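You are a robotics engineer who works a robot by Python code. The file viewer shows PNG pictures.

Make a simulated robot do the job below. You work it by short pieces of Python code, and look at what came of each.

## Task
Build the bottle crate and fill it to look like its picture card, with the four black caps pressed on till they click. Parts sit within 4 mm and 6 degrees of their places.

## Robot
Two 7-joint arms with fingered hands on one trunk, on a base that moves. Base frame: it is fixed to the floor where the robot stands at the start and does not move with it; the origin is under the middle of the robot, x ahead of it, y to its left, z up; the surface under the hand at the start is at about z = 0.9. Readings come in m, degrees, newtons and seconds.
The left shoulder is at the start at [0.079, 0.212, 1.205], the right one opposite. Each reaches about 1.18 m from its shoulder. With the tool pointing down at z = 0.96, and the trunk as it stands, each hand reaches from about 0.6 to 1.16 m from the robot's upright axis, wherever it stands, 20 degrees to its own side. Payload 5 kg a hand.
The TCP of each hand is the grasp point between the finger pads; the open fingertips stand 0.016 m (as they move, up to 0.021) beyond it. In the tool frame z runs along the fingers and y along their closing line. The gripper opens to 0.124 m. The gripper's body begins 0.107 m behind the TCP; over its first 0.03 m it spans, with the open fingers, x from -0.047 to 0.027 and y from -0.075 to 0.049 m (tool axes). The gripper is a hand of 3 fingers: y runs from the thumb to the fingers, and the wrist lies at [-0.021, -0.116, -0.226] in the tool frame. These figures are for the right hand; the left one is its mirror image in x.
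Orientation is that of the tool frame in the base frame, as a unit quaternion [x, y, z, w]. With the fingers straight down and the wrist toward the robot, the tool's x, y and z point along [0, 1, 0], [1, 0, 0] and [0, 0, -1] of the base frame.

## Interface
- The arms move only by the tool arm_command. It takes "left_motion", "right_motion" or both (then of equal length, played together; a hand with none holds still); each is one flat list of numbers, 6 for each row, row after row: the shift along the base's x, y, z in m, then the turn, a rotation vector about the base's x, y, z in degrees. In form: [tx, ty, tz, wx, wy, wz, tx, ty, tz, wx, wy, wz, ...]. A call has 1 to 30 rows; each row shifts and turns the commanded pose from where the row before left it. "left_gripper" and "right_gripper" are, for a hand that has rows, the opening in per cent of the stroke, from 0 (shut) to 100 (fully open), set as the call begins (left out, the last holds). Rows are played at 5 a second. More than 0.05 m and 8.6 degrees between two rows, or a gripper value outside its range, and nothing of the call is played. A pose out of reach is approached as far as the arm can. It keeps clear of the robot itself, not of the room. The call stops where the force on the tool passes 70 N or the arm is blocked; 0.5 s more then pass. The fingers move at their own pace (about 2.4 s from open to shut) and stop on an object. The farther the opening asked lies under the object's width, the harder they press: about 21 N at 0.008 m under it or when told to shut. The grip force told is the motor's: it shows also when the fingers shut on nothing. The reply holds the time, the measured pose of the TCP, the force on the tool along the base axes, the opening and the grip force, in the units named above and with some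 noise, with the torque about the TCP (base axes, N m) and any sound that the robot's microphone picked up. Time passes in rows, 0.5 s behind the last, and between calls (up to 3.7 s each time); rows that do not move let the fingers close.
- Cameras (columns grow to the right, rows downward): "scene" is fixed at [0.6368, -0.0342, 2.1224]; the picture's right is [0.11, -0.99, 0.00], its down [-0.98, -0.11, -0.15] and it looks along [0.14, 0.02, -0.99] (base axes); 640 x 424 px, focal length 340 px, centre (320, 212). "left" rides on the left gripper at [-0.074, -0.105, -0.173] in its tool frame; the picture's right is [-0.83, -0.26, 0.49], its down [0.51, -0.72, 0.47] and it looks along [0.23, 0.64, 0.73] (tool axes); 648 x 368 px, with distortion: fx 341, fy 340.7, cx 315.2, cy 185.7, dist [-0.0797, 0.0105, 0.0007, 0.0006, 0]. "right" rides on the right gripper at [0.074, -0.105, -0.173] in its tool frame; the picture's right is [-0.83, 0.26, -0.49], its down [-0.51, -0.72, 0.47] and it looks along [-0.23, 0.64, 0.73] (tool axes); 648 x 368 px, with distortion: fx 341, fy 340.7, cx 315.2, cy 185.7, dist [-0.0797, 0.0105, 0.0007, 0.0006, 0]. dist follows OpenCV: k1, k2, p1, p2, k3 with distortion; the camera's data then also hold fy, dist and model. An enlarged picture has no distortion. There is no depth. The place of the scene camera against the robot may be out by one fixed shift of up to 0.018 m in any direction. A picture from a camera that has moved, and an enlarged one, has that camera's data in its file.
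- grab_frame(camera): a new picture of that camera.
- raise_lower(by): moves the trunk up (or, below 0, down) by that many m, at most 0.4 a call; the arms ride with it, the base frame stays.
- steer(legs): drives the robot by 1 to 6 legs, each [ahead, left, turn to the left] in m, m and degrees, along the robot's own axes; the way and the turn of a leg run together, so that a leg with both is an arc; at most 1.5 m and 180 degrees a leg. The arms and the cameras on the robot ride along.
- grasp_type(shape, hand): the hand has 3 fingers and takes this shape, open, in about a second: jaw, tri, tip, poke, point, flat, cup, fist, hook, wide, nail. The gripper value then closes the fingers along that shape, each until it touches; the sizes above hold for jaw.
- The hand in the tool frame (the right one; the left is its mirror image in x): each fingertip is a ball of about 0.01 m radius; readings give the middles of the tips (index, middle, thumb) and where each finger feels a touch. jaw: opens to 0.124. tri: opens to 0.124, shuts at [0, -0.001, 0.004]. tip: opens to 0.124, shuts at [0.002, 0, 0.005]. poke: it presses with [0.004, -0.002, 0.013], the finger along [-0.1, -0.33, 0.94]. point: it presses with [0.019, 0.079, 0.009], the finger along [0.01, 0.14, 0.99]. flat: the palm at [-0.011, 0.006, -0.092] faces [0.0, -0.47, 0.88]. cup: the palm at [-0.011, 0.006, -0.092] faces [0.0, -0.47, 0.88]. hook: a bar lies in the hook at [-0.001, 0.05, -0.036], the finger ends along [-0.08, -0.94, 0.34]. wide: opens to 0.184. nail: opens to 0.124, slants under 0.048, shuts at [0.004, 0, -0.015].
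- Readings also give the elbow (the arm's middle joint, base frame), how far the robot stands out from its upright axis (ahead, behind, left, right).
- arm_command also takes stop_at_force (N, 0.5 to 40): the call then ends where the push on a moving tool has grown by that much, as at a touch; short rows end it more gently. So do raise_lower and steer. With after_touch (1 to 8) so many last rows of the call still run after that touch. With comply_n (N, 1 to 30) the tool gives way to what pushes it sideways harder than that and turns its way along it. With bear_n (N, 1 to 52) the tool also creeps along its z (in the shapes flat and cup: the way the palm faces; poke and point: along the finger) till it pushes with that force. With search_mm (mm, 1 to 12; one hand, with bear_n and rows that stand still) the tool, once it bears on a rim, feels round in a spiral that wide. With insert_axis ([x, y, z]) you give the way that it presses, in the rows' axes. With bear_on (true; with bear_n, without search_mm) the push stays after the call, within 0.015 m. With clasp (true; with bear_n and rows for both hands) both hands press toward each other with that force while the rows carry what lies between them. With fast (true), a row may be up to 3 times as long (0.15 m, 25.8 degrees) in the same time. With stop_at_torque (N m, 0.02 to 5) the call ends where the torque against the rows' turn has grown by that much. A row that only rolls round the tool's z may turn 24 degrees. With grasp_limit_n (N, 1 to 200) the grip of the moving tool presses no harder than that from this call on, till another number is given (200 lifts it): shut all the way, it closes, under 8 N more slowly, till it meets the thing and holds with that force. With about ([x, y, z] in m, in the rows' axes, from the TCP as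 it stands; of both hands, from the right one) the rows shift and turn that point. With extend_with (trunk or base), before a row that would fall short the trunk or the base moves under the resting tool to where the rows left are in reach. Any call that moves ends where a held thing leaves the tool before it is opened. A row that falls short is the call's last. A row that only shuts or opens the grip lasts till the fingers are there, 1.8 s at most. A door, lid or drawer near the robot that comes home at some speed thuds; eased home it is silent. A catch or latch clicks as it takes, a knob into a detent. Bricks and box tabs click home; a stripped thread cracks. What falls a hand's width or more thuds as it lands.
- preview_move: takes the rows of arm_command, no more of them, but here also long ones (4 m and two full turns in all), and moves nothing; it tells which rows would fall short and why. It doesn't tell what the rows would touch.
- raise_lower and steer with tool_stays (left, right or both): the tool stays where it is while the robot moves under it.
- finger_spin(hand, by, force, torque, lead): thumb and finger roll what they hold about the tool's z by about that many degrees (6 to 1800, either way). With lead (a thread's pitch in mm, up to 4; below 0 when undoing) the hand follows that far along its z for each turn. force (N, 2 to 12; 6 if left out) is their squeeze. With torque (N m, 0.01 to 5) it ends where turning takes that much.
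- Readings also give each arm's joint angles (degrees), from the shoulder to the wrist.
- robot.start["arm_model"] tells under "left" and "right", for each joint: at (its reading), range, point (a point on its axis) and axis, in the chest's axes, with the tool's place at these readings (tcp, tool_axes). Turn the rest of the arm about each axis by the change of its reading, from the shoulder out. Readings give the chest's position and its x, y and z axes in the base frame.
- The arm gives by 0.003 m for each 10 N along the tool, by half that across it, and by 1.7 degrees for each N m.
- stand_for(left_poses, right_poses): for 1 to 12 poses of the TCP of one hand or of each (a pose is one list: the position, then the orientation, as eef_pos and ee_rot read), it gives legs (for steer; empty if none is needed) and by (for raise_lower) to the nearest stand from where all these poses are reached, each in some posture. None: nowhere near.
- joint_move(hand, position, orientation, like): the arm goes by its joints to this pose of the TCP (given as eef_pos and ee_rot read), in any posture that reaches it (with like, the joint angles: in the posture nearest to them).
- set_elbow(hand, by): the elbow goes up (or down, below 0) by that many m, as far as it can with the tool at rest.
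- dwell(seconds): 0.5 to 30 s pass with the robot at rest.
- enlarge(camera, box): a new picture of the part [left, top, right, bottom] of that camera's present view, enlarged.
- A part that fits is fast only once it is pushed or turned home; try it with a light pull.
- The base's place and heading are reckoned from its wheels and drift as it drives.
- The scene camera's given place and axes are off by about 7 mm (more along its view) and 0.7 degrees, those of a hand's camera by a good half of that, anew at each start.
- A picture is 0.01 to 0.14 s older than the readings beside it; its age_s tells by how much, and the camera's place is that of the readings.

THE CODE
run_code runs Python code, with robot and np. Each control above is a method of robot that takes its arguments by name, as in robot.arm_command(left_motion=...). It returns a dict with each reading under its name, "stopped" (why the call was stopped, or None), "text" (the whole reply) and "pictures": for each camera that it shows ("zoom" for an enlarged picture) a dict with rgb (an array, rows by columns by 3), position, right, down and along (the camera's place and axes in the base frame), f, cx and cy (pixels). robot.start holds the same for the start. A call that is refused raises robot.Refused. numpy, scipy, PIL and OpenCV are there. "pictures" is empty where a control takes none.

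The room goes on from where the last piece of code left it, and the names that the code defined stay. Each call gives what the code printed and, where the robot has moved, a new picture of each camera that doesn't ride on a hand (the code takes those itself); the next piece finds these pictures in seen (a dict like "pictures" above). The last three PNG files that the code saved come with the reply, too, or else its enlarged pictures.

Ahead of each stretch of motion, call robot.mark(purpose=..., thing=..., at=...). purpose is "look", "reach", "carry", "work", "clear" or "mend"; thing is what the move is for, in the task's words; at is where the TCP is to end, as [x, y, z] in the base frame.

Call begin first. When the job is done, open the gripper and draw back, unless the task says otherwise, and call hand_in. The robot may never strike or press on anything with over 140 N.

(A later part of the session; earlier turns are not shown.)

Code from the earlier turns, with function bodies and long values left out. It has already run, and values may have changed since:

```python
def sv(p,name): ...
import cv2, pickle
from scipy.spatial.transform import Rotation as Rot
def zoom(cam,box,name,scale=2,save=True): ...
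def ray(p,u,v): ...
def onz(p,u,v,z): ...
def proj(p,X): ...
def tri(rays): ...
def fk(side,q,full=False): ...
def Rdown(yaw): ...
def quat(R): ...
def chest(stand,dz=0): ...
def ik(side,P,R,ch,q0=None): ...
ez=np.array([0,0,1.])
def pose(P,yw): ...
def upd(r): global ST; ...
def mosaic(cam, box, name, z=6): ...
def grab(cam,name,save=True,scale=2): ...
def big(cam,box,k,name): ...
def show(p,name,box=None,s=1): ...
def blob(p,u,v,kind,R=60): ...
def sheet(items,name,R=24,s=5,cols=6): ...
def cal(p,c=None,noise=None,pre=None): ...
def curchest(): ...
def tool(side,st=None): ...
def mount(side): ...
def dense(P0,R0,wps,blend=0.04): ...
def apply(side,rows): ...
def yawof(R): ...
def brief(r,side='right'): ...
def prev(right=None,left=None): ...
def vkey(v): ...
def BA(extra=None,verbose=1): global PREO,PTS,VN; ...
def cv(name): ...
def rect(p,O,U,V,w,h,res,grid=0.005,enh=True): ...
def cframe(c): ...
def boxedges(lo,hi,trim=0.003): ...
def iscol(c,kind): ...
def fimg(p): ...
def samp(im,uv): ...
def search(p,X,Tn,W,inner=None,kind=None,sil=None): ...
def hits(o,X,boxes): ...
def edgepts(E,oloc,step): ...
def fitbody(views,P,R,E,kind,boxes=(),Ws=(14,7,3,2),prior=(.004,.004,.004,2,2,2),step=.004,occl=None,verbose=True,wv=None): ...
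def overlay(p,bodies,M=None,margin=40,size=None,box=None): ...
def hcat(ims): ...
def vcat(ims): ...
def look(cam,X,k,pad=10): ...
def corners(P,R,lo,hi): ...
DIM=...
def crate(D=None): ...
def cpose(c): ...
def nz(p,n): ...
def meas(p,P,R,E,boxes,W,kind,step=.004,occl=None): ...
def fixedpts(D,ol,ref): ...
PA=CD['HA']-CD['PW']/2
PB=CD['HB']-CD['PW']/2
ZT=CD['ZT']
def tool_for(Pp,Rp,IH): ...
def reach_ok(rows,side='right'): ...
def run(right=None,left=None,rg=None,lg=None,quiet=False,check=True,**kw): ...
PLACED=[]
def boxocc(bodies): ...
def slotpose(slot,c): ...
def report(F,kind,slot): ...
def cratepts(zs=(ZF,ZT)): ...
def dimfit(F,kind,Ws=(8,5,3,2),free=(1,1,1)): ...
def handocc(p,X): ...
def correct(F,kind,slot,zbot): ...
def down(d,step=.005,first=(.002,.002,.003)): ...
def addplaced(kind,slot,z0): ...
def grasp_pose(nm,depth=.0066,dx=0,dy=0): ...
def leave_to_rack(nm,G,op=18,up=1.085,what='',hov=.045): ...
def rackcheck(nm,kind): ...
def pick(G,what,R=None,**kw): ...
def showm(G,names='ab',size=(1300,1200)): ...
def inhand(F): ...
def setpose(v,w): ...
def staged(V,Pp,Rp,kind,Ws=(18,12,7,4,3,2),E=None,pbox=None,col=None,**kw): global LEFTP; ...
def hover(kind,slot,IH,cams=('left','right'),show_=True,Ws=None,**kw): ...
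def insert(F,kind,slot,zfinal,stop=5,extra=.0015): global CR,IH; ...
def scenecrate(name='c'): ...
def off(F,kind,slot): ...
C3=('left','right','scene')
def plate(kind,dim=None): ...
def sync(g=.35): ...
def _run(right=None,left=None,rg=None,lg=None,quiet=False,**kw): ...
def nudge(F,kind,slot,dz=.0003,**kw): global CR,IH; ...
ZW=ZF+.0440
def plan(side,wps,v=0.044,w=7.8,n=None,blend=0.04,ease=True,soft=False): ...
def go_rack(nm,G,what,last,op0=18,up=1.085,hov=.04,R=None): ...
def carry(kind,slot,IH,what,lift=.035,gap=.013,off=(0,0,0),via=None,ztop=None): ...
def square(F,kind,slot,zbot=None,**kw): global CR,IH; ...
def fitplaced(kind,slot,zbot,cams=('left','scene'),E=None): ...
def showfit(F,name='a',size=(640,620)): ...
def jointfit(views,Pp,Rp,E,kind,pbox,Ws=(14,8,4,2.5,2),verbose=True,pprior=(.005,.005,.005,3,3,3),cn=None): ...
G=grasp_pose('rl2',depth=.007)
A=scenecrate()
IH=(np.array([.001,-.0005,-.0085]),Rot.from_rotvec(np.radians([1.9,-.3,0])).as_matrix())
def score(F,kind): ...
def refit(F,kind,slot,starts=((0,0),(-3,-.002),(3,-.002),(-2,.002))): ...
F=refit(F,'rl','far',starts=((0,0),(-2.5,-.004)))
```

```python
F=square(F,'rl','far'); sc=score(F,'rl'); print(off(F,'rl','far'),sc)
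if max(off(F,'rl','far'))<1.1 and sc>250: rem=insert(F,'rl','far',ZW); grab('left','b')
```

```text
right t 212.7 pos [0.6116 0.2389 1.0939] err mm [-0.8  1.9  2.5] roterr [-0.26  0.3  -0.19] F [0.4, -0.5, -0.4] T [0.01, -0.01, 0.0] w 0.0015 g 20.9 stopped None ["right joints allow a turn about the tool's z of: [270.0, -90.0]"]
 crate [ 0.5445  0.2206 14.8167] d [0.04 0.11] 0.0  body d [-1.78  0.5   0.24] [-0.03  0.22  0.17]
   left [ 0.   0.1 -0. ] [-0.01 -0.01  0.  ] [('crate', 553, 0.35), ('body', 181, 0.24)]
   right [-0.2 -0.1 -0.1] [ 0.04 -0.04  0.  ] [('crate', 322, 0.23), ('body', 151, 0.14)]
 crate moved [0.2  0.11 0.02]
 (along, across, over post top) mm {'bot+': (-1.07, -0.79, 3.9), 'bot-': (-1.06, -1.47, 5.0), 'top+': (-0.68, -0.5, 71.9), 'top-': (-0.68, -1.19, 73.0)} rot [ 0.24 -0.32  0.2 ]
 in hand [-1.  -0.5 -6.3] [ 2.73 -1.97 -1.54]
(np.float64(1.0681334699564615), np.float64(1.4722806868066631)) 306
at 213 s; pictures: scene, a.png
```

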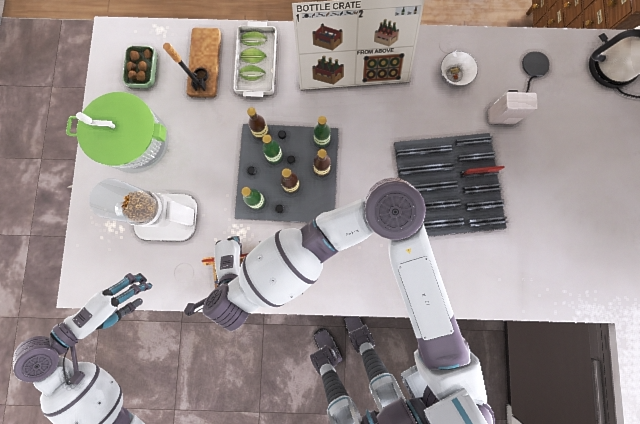

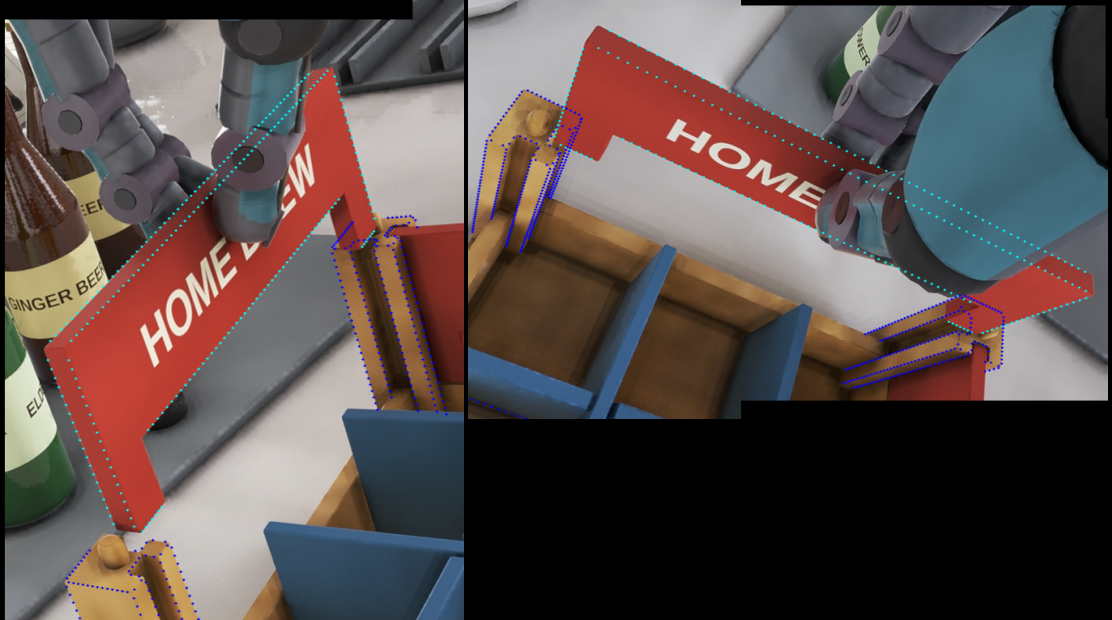

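```python
F=nudge(F,'rl','far',dz=.002); sc=score(F,'rl'); print(off(F,'rl','far'),sc)
if max(off(F,'rl','far'))<1.1 and sc>250: rem=insert(F,'rl','far',ZW); grab('left','b')
```

```text
right t 213.4 pos [0.6131 0.2386 1.091 ] err mm [0.  0.7 1.5] roterr [0.13 0.12 0.03] F [-0.7, 0.9, -2.1] T [0.01, 0.03, 0.0] w 0.0015 g 20.7 stopped None ["right joints allow a turn about the tool's z of: [270.0, -90.0]"]
 crate [ 0.5441  0.2201 14.7904] d [0.09 0.04] -0.0  body d [ 0.92 -1.36 -0.09] [ 0.05 -0.28 -0.  ]
   left [ 0.1  0.  -0.1] [-0.01 -0.01 -0.  ] [('crate', 557, 0.34), ('body', 180, 0.25)]
   right [-0.1 -0.1 -0. ] [ 0.02 -0.03  0.01] [('crate', 324, 0.22), ('body', 152, 0.16)]
 crate moved [-0.38 -0.46 -0.03]
 (along, across, over post top) mm {'bot+': (-0.08, -0.54, 1.7), 'bot-': (-0.07, 0.28, 1.5), 'top+': (-0.14, -0.81, 69.7), 'top-': (-0.14, 0.0, 69.5)} rot [-0.23  0.05 -0.24]
 in hand [-0.2 -1.9 -6.5] [ 2.77 -2.24 -1.55]
(np.float64(0.07527591395975475), np.float64(0.5405315834661654)) 318
right t 215.4 pos [0.6126 0.2393 1.0797] err mm [-0.8  1.1  0.5] roterr [ 0.13  0.32 -0.3 ] F [0.2, -0.1, -0.6] T [0.03, -0.05, 0.0] w 0.0013 g 21.2 stopped stopped in row 7 (right hand): the force on the tool changed by as much as was asked; the commanded pose now lies on the row's line, as far along as the tool got ["right joints allow a turn about the tool's z of: [270.0, -90.0]", "stopped in row 7 (right hand): the force on the tool changed by as much as was asked; the commanded pose now lies on the row's line, as far along as the tool got"]
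went mm 11.3 of 70.7
at 215 s; pictures: scene, a.png, b.png
```

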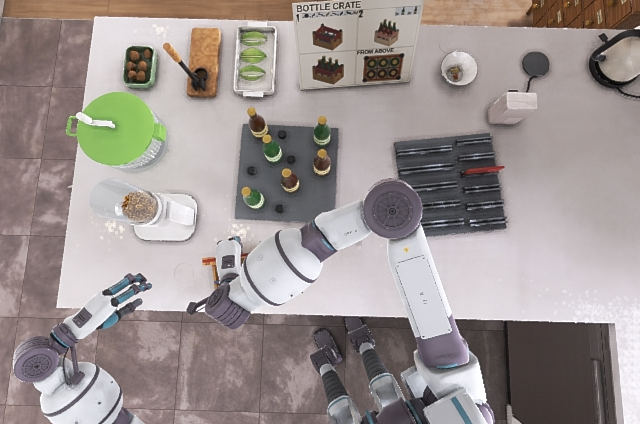

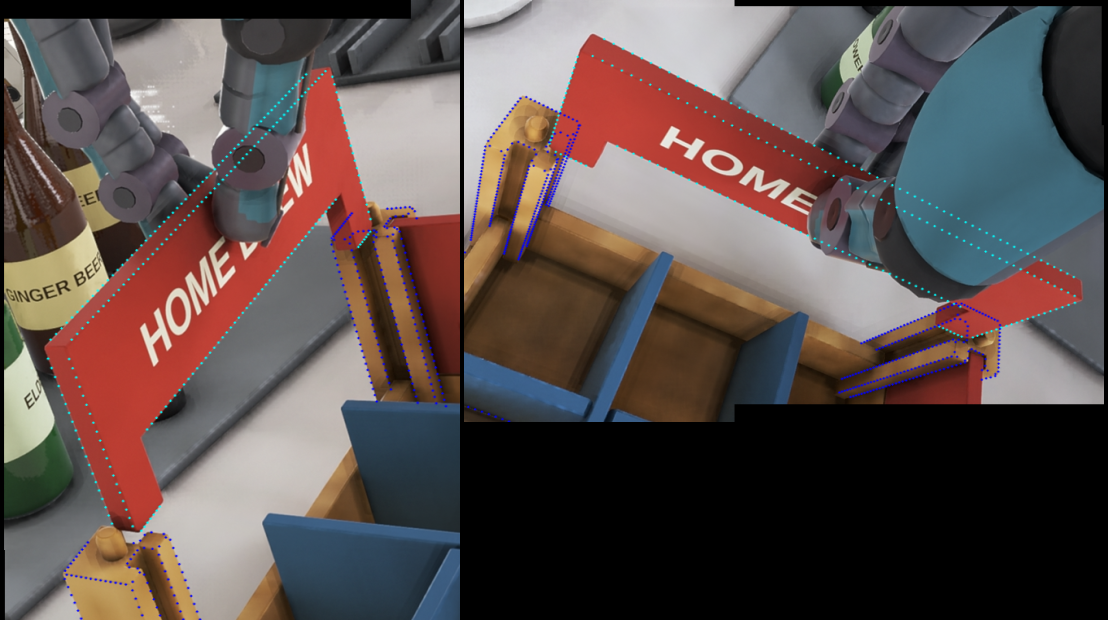

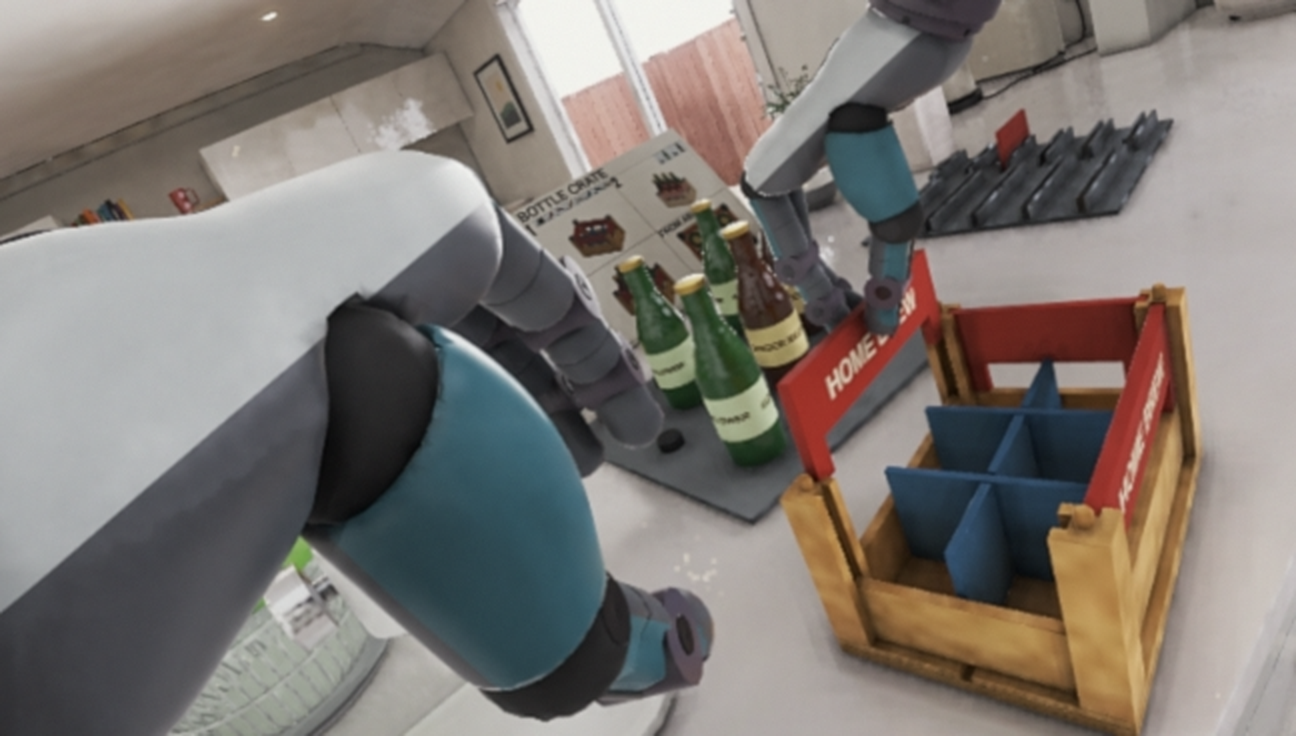

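```python
IHt=(IH[0],IH[1]@Rot.from_euler('y',5,degrees=True).as_matrix())
F=hover('rl','far',IHt,Ws=(26,18,12,7,4,3,2)); print(score(F,'rl'))
v=F['V'][0]; O,ex,ey=cframe(F['c']); u=proj(v,O+ex*PA+ey*PB+ez*ZT)[0].astype(int); u2=proj(v,O+ex*PA-ey*PB+ez*ZT)[0].astype(int)
w=F['V'][1]; u3=proj(w,O+ex*PA+ey*PB+ez*ZT)[0].astype(int)
show(hcat([cv2.resize(p['rgb'][max(0,a[1]-130):a[1]+130,max(0,a[0]-130):a[0]+130],None,fx=2.3,fy=2.3,interpolation=cv2.INTER_CUBIC) for p,a in((v,u),(v,u2),(w,u3))]),'b')
```

```text
crate [ 0.5448  0.2218 15.5026] d [-0.02  0.03] -0.01  body d [-0.73  0.6  -0.41] [-0.78 -2.13 -1.13]
   left [-0.  0. -0.] [-0.01 -0.01 -0.  ] [('crate', 537, 0.34), ('body', 171, 0.24)]
   right [-0.1 -0.  -0.1] [ 0.01 -0.01  0.01] [('crate', 308, 0.23), ('body', 145, 0.14)]
 crate moved [0.68 1.61 0.71]
 (along, across, over post top) mm {'bot+': (1.02, -0.49, -4.3), 'bot-': (1.27, -0.26, -14.1), 'top+': (-2.44, -1.28, 63.6), 'top-': (-2.19, -1.05, 53.8)} rot [-0.66  2.91 -0.05]
 in hand [-0.9 -1.3 -6.8] [ 2.    0.67 -2.59]
296
at 215 s; pictures: a.png, b.png
```

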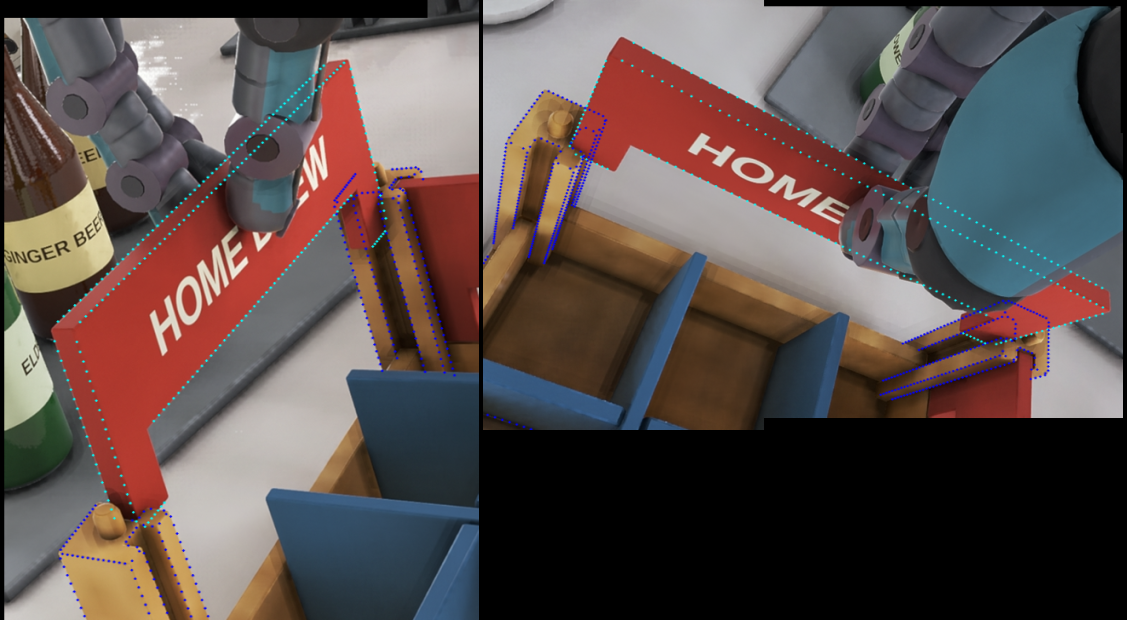

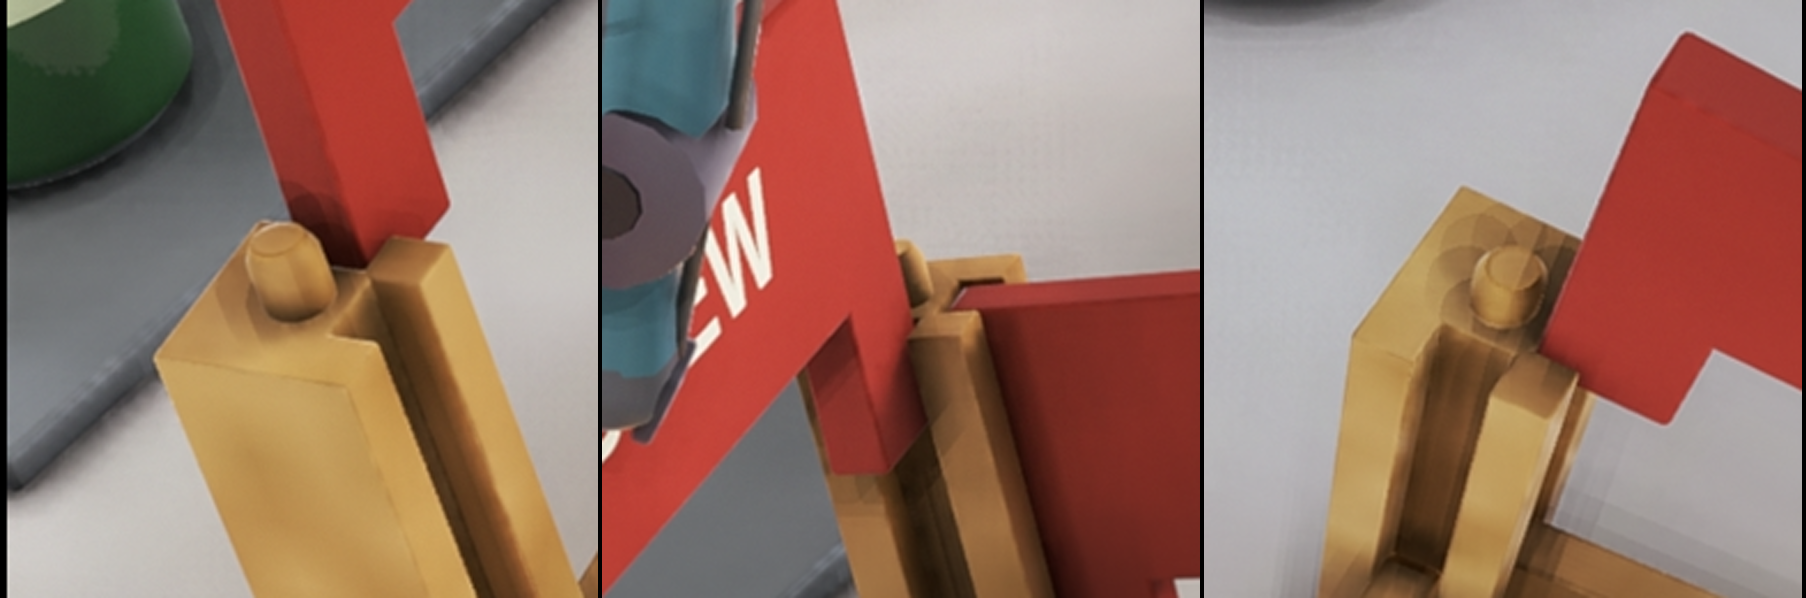

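```python
robot.mark(purpose='mend',thing='long red side panel',at=[float(x) for x in tool('right')[0]*[1,1,0]+ez*1.02])
CR=F['c'].copy(); IH=inhand(F); zb=(F['P']+F['R']@[0,0,DIM['rl'][2]])[2]; Pn,Rn=correct(F,'rl','far',zb-.004)
run(np.vstack([plan('right',[(Pn,Rn)],n=3,ease=False),np.zeros((1,6))]),stop_at_force=6)
F=hover('rl','far',IH,Ws=(26,18,12,7,4,3,2)); sc=score(F,'rl'); print(off(F,'rl','far'),sc)
if max(off(F,'rl','far'))<1.5 and sc>220:
    robot.mark(purpose='carry',thing='long red side panel',at=[float(x) for x in tool('right')[0]*[1,1,0]+ez*1.02])
    rem=insert(F,'rl','far',ZW); grab('left','b')
```

```text
right t 216.5 pos [0.6141 0.2428 1.0759] err mm [0.2 2.4 0.7] roterr [-0.01  0.   -0.32] F [0.2, -0.4, -0.5] T [0.02, 0.0, 0.0] w 0.0013 g 20.6 stopped None ["right joints allow a turn about the tool's z of: [270.0, -90.0]"]
 crate [ 0.5448  0.222  15.5327] d [0.11 0.09] 0.01  body d [-0.62 -0.63 -0.26] [ 0.96  0.14 -0.19]
   left [ 0.1  0.  -0. ] [-0.01 -0.01  0.01] [('crate', 537, 0.34), ('body', 163, 0.19)]
   right [-0.2  0.  -0.1] [ 0.02 -0.07 -0.01] [('crate', 307, 0.35), ('body', 141, 0.26)]
 crate moved [0.08 0.22 0.03]
 (along, across, over post top) mm {'bot+': (0.08, -0.6, -12.9), 'bot-': (0.08, -0.08, -12.6), 'top+': (0.18, 0.25, 55.1), 'top-': (0.18, 0.76, 55.4)} rot [ 0.71 -0.08 -0.15]
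 in hand [-1.5 -1.9 -7.1] [ 2.96  0.78 -2.78]
(np.float64(0.08276025150094624), np.float64(0.596486654098512)) 284
right t 220.3 pos [0.6128 0.2409 1.0206] err mm [-0.8  0.8  0.5] roterr [ 0.41  0.26 -0.06] F [-0.7, 0.6, 0.8] T [-0.01, -0.01, -0.01] w 0.0014 g 20.8 stopped stopped in row 15 (right hand): the force on the tool changed by as much as was asked; the commanded pose now lies on the row's line, as far along as the tool got ["right joints allow a turn about the tool's z of: [250.0, -90.0]", "stopped in row 15 (right hand): the force on the tool changed by as much as was asked; the commanded pose now lies on the row's line, as far along as the tool got"]
went mm 55.3 of 56.3
at 220 s; pictures: scene, a.png, b.png
```

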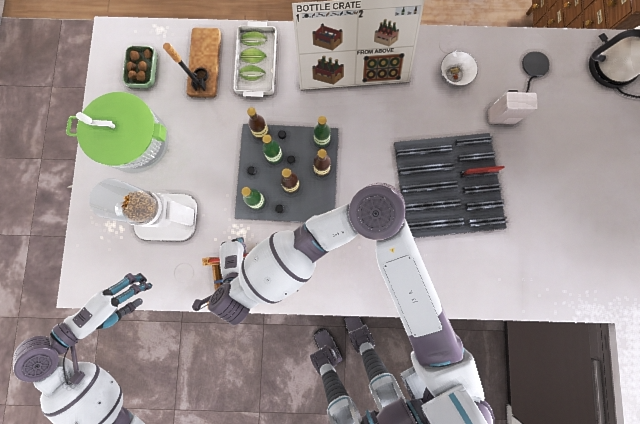

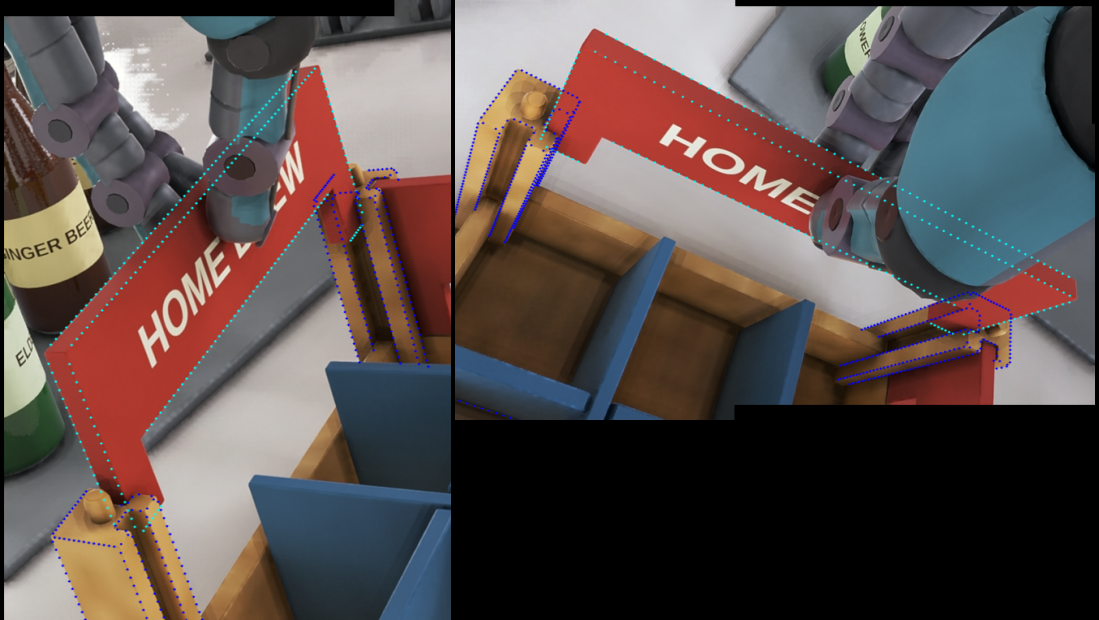

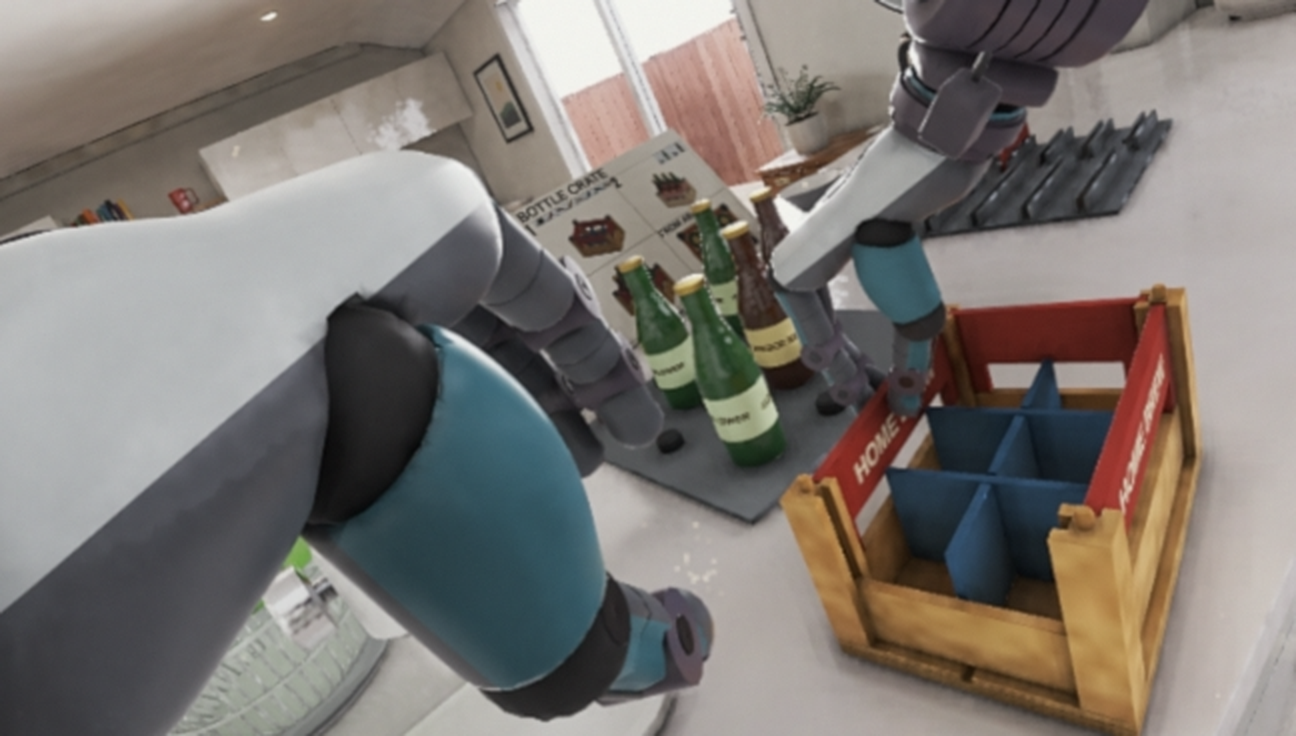

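```python
addplaced('rl','far',ZW)
G=grasp_pose('rs2',depth=.008,dx=.001); go_rack('rs2',G,'short red end panel','long red side panel',op0=16,up=1.08)
Pf,Rf=rackcheck('rs2','rs'); A=scenecrate(); CR=A['c'].copy()
```

```text
25
right t 227.1 pos [ 1.0089 -0.5604  1.0078] err mm [-0.3  1.5 -0.3] roterr [ 0.29  0.36 -0.32] F [0.4, 0.2, -0.2] T [-0.01, -0.01, 0.0] w 0.0213 g 0.1 stopped None ["right joints allow a turn about the tool's z of: [340.0, -10.0]"]
  fit d [ 1.26  0.19 -3.01] [ 0.01 -0.   -0.19] sd [0.09 0.39 0.96] [0.29 0.09 0.24] [(72, 0.08)]
 crate [ 0.5437  0.2222 15.5246] d [-1.1   0.18] -0.01  body d [-0.  0. -0.] [0. 0. 0.]
   scene [ 0. -0.  0.] [ 0. -0. -0.] [('crate', 657, 0.27)]
at 227 s; pictures: scene, a.png, c.png
```

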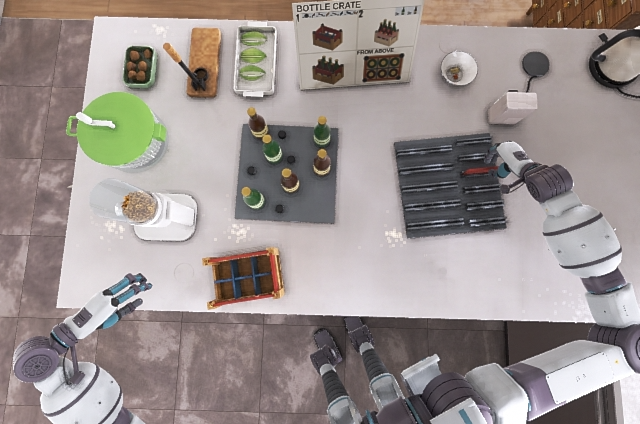

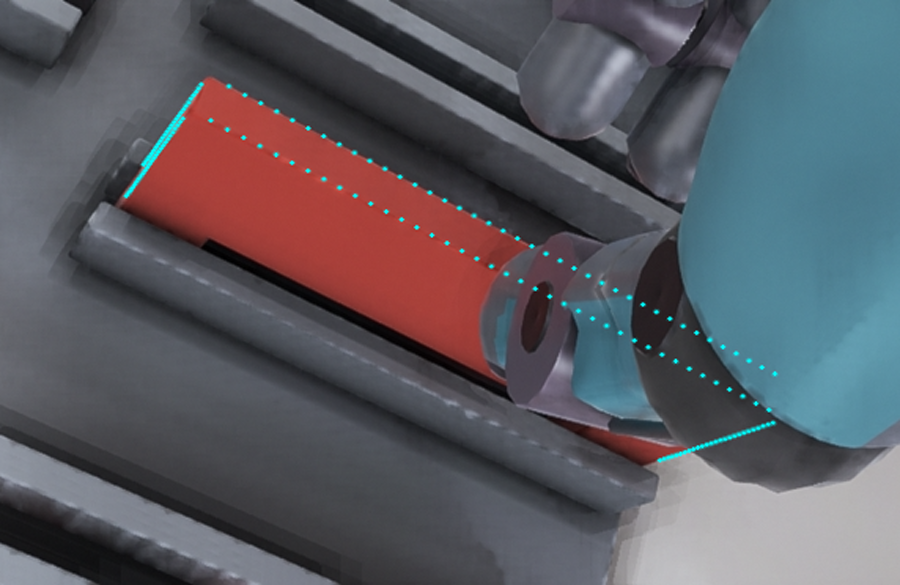

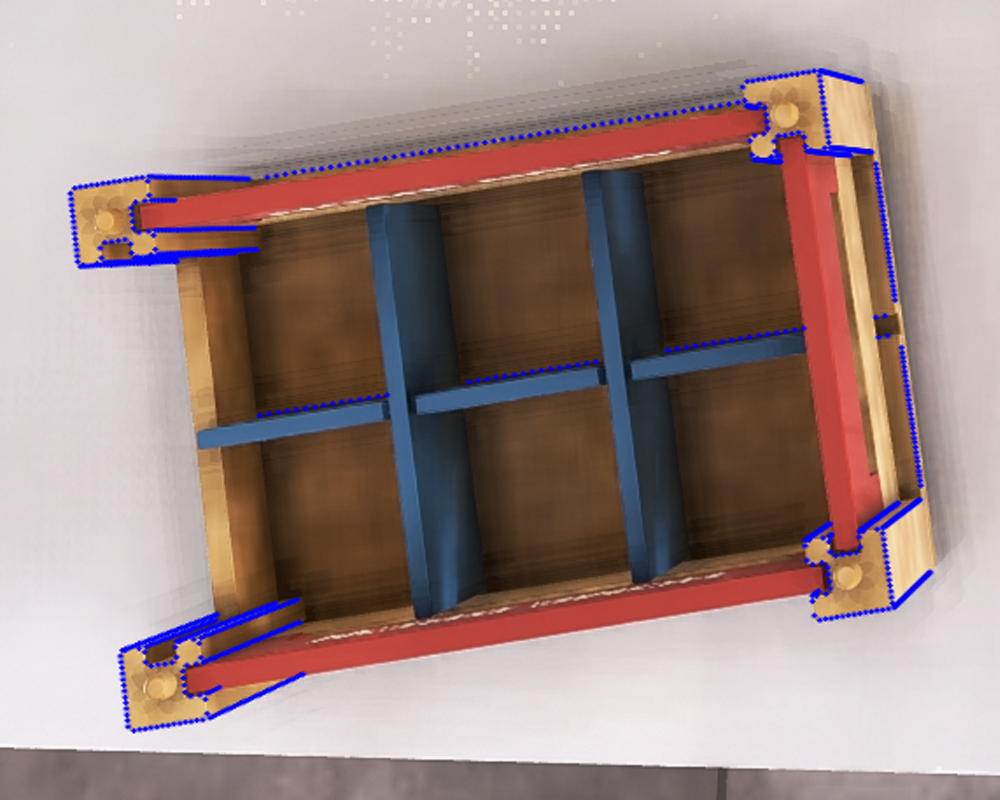

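```python
pick(G,'short red end panel')
IH=(np.array([.001,-.0007,-.0095]),Rot.from_rotvec(np.radians([2.7,-.8,-.7])).as_matrix())
carry('rs','left',IH,'short red end panel',lift=.045)
F=hover('rs','left',IH,cams=C3,Ws=(26,18,12,7,4,3,2)); print(score(F,'rs'))
```

```text
right t 228.4 pos [ 1.0092 -0.5611  0.9674] err mm [-0.   0.8 -0.7] roterr [ 0.29  0.36 -0.39] F [-0.8, 0.2, -0.1] T [-0.03, 0.01, -0.02] w 0.0213 g 0.0 stopped None ["right joints allow a turn about the tool's z of: [340.0, -10.0]"]
right t 229.8 pos [ 1.0093 -0.5611  0.9674] err mm [ 0.1  0.8 -0.7] roterr [ 0.13  0.34 -0.32] F [0.1, 0.5, 0.8] T [-0.04, -0.06, 0.02] w 0.0041 g 21.4 stopped None ["right joints allow a turn about the tool's z of: [340.0, -10.0]"]
[[0.0075, 0.0111, 0.0046], [-0.0158, 0.0117, 0.0051], [0.0005, -0.0128, 0.0033]]
29 [[0.0, 0.0, 0.0174], [-0.0037, 0.0084, 0.03], [-0.0169, 0.0385, 0.0115]]
right t 236.1 pos [0.5176 0.3248 1.0996] err mm [1.  1.5 0.4] roterr [-0.31  0.19 -0.34] F [-0.1, -0.3, -0.6] T [0.02, -0.01, 0.0] w 0.0041 g 21.1 stopped None ["right joints allow a turn about the tool's z of: [360.0, 0.0]"]
[122.3, 14.9, -103.7, 105.2, -95.9, 39.7, -153.9] [0.7696, -0.1754, 1.4124]
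 crate [ 0.5439  0.2221 15.52  ] d [ 0.03 -0.04] 0.01  body d [-0.99  0.06 -0.36] [-2.05  1.5   2.21]
   left [ 0.  -0.1 -0.1] [-0.01 -0.01  0.  ] [('crate', 485, 0.34), ('body', 126, 0.52)]
   right [-0.  -0.4 -0.2] [ 0.07 -0.   -0.01] [('crate', 253, 0.22), ('body', 89, 0.11)]
   scene [-0.  0.  0.] [0. 0. 0.] [('crate', 238, 0.15), ('body', 49, 0.21)]
 crate moved [ 0.17 -0.06 -0.  ]
 (along, across, over post top) mm {'bot+': (-0.33, 6.28, 15.7), 'bot-': (-0.15, 0.78, 11.8), 'top+': (-2.36, 4.1, 83.7), 'top-': (-2.18, -1.41, 79.8)} rot [-1.8   1.75  2.55]
 in hand [ 0.  -0.6 -9.9] [0.64 0.66 1.53]
247
at 236 s; pictures: scene, a.png
```

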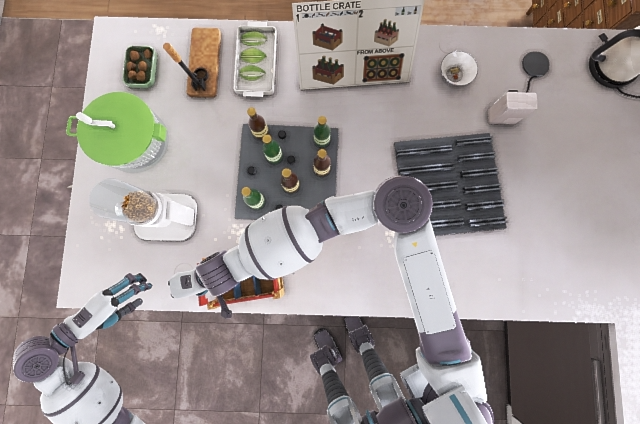

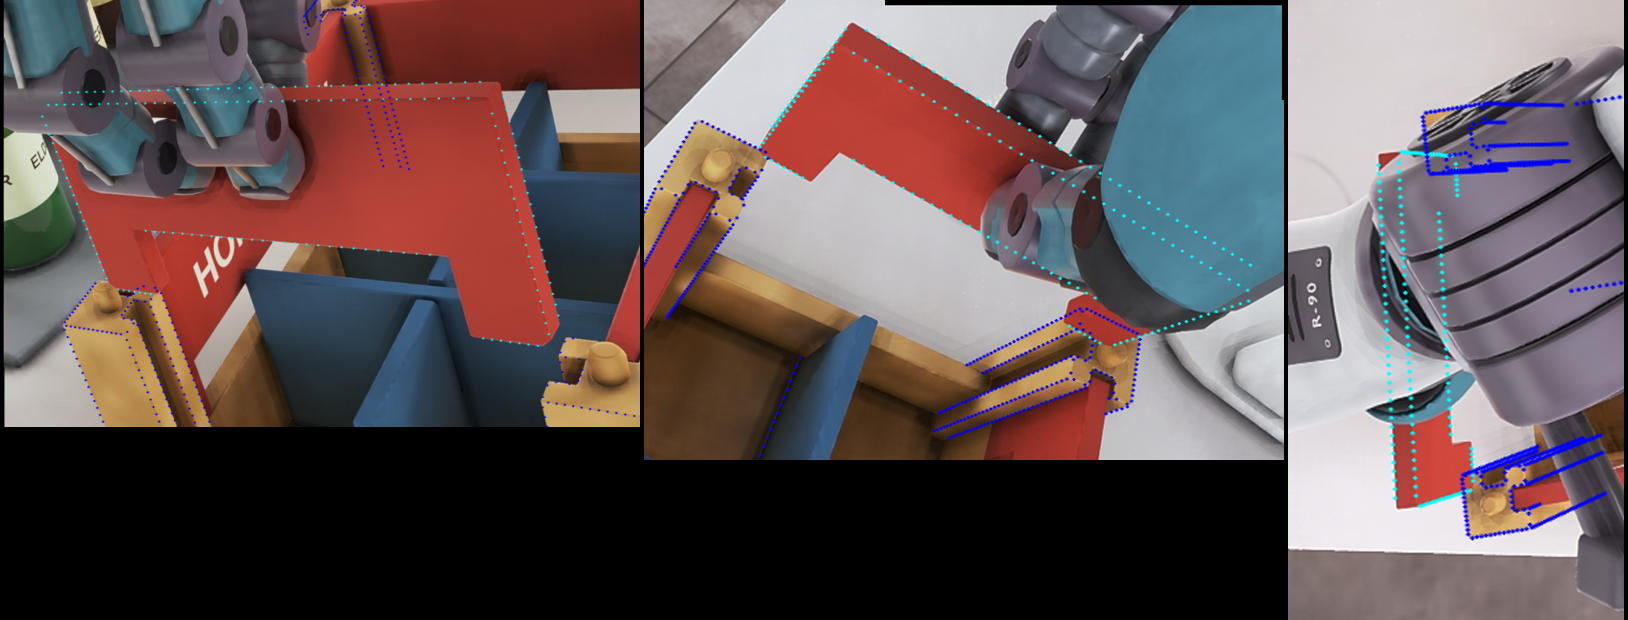

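```python
F=square(F,'rs','left',cams=C3); sc=score(F,'rs'); print(off(F,'rs','left'),sc)
if max(off(F,'rs','left'))<.8 and sc>200: rem=insert(F,'rs','left',ZW); grab('left','b')
```

```text
right t 237.2 pos [0.5169 0.3225 1.088 ] err mm [ 1.8  1.3 -0.5] roterr [-0.21  0.06 -0.5 ] F [0.8, -0.2, -0.6] T [-0.02, -0.03, 0.01] w 0.0041 g 20.5 stopped None ["right joints allow a turn about the tool's z of: [360.0, 0.0]"]
 crate [ 0.5438  0.2221 15.526 ] d [ 0.03 -0.04] -0.0  body d [ 1.3   0.71 -0.31] [ 0.08  0.03 -0.02]
   left [ 0.1 -0.1 -0. ] [-0.01 -0.   -0.01] [('crate', 481, 0.3), ('body', 125, 0.42)]
   right [ 0.  -0.4 -0.3] [ 0.1   0.   -0.02] [('crate', 251, 0.29), ('body', 90, 0.13)]
   scene [-0.  0.  0.] [0. 0. 0.] [('crate', 234, 0.13), ('body', 46, 0.31)]
 crate moved [-0.08  0.03  0.01]
 (along, across, over post top) mm {'bot+': (0.42, 0.4, 2.4), 'bot-': (0.42, 0.12, 2.6), 'top+': (0.52, 0.42, 70.4), 'top-': (0.52, 0.14, 70.6)} rot [ 0.02 -0.09  0.12]
 in hand [  1.3   0.1 -10.2] [0.72 0.7  1.51]
(np.float64(0.417966871584928), np.float64(0.39624329563843)) 243
right t 239.0 pos [0.5165 0.3214 1.0813] err mm [0.9 0.3 0.5] roterr [-0.2  -0.03 -0.04] F [-0.9, 0.0, -0.2] T [-0.03, 0.01, 0.03] w 0.004 g 20.3 stopped stopped in row 7 (right hand): the force on the tool changed by as much as was asked; the commanded pose now lies on the row's line, as far along as the tool got ["right joints allow a turn about the tool's z of: [360.0, 0.0]", "stopped in row 7 (right hand): the force on the tool changed by as much as was asked; the commanded pose now lies on the row's line, as far along as the tool got"]
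went mm 6.7 of 71.6
at 239 s; pictures: scene, a.png, b.png
```

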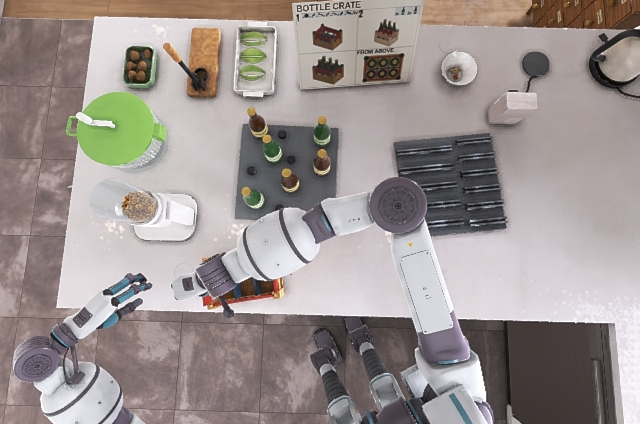

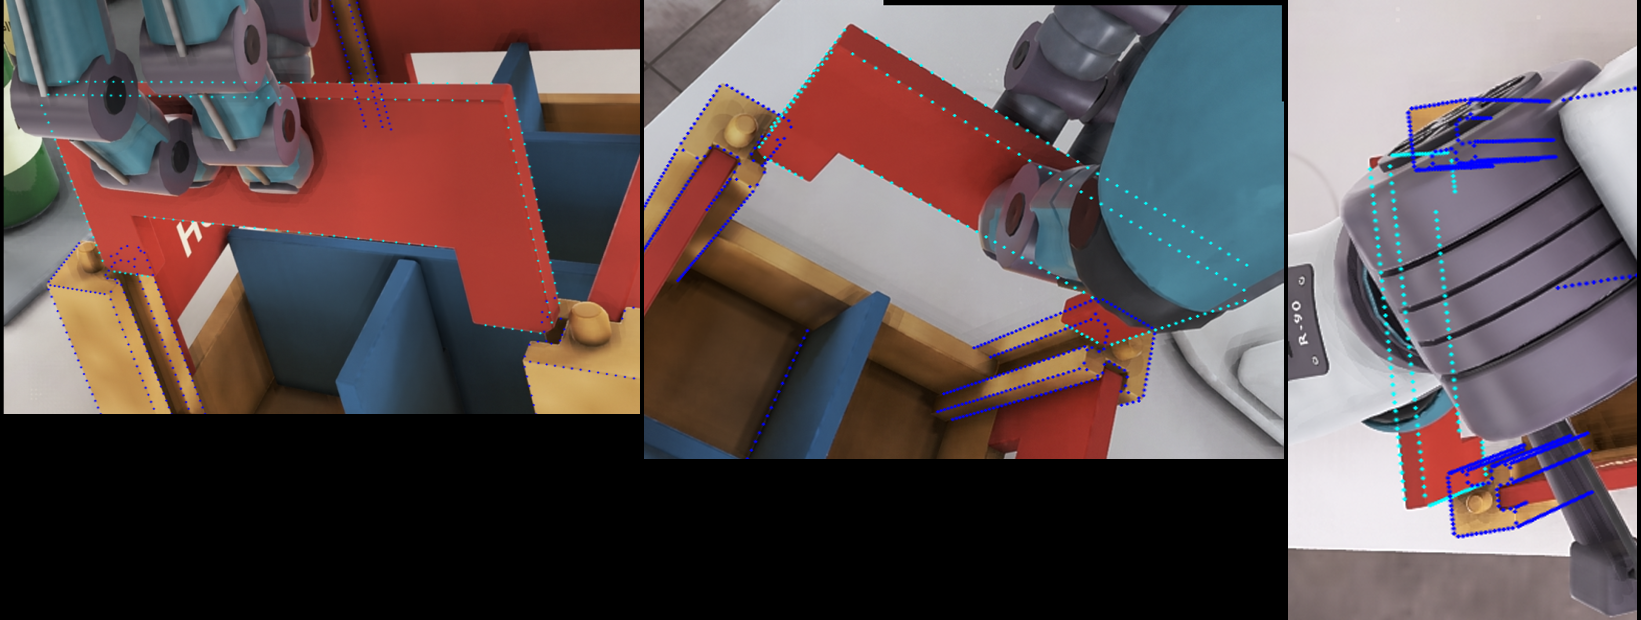

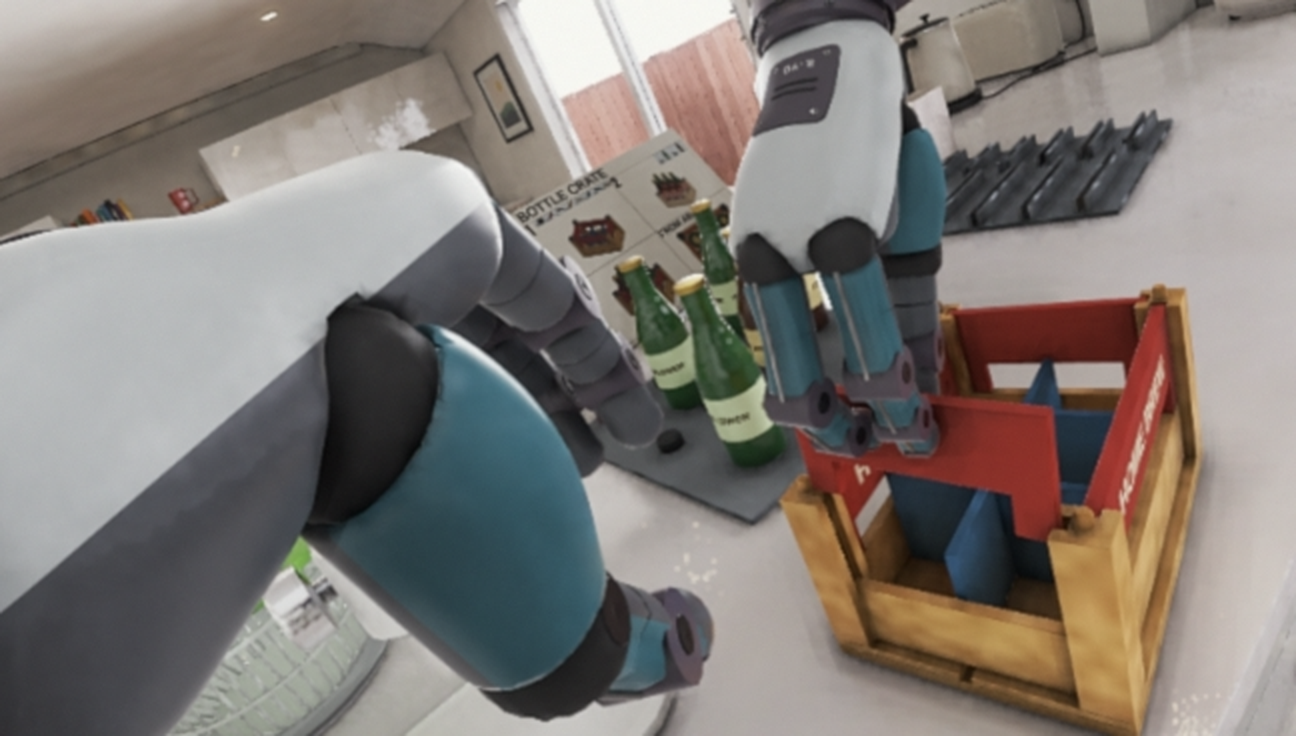

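```python
F=hover('rs','left',IH,cams=C3,Ws=(26,18,12,7,4,3,2)); print(score(F,'rs'))
v=F['V'][0]; O,ex,ey=cframe(F['c']); u=proj(v,O+ex*PA+ey*PB+ez*ZT)[0].astype(int); u2=proj(v,O-ex*PA+ey*PB+ez*ZT)[0].astype(int)
w=F['V'][1]; u3=proj(w,O-ex*PA+ey*PB+ez*ZT)[0].astype(int)
show(hcat([cv2.resize(p['rgb'][max(0,a[1]-130):a[1]+130,max(0,a[0]-130):a[0]+130],None,fx=2.3,fy=2.3,interpolation=cv2.INTER_CUBIC) for p,a in((v,u),(v,u2),(w,u3))]),'b')
```

```text
crate [ 0.544   0.2222 15.4707] d [ 0.03 -0.04] 0.0  body d [ 0.85 -0.98  0.14] [-0.28 -4.52  2.43]
   left [ 0.1 -0.  -0.1] [-0.02 -0.   -0.  ] [('crate', 495, 0.36), ('body', 116, 0.45)]
   right [-0.1 -0.4 -0.2] [ 0.09  0.   -0.05] [('crate', 227, 0.26), ('body', 84, 0.23)]
   scene [-0.  0.  0.] [0. 0. 0.] [('crate', 230, 0.15), ('body', 46, 0.31)]
 crate moved [ 0.14  0.07 -0.06]
 (along, across, over post top) mm {'bot+': (-3.41, 0.63, -9.2), 'bot-': (-2.93, -3.56, 0.9), 'top+': (2.06, 0.39, 58.6), 'top-': (2.54, -3.8, 68.6)} rot [-0.28 -4.61  1.91]
 in hand [  2.2  -0.8 -10.1] [ 0.52 -3.84  3.9 ]
237
at 239 s; pictures: a.png, b.png
```

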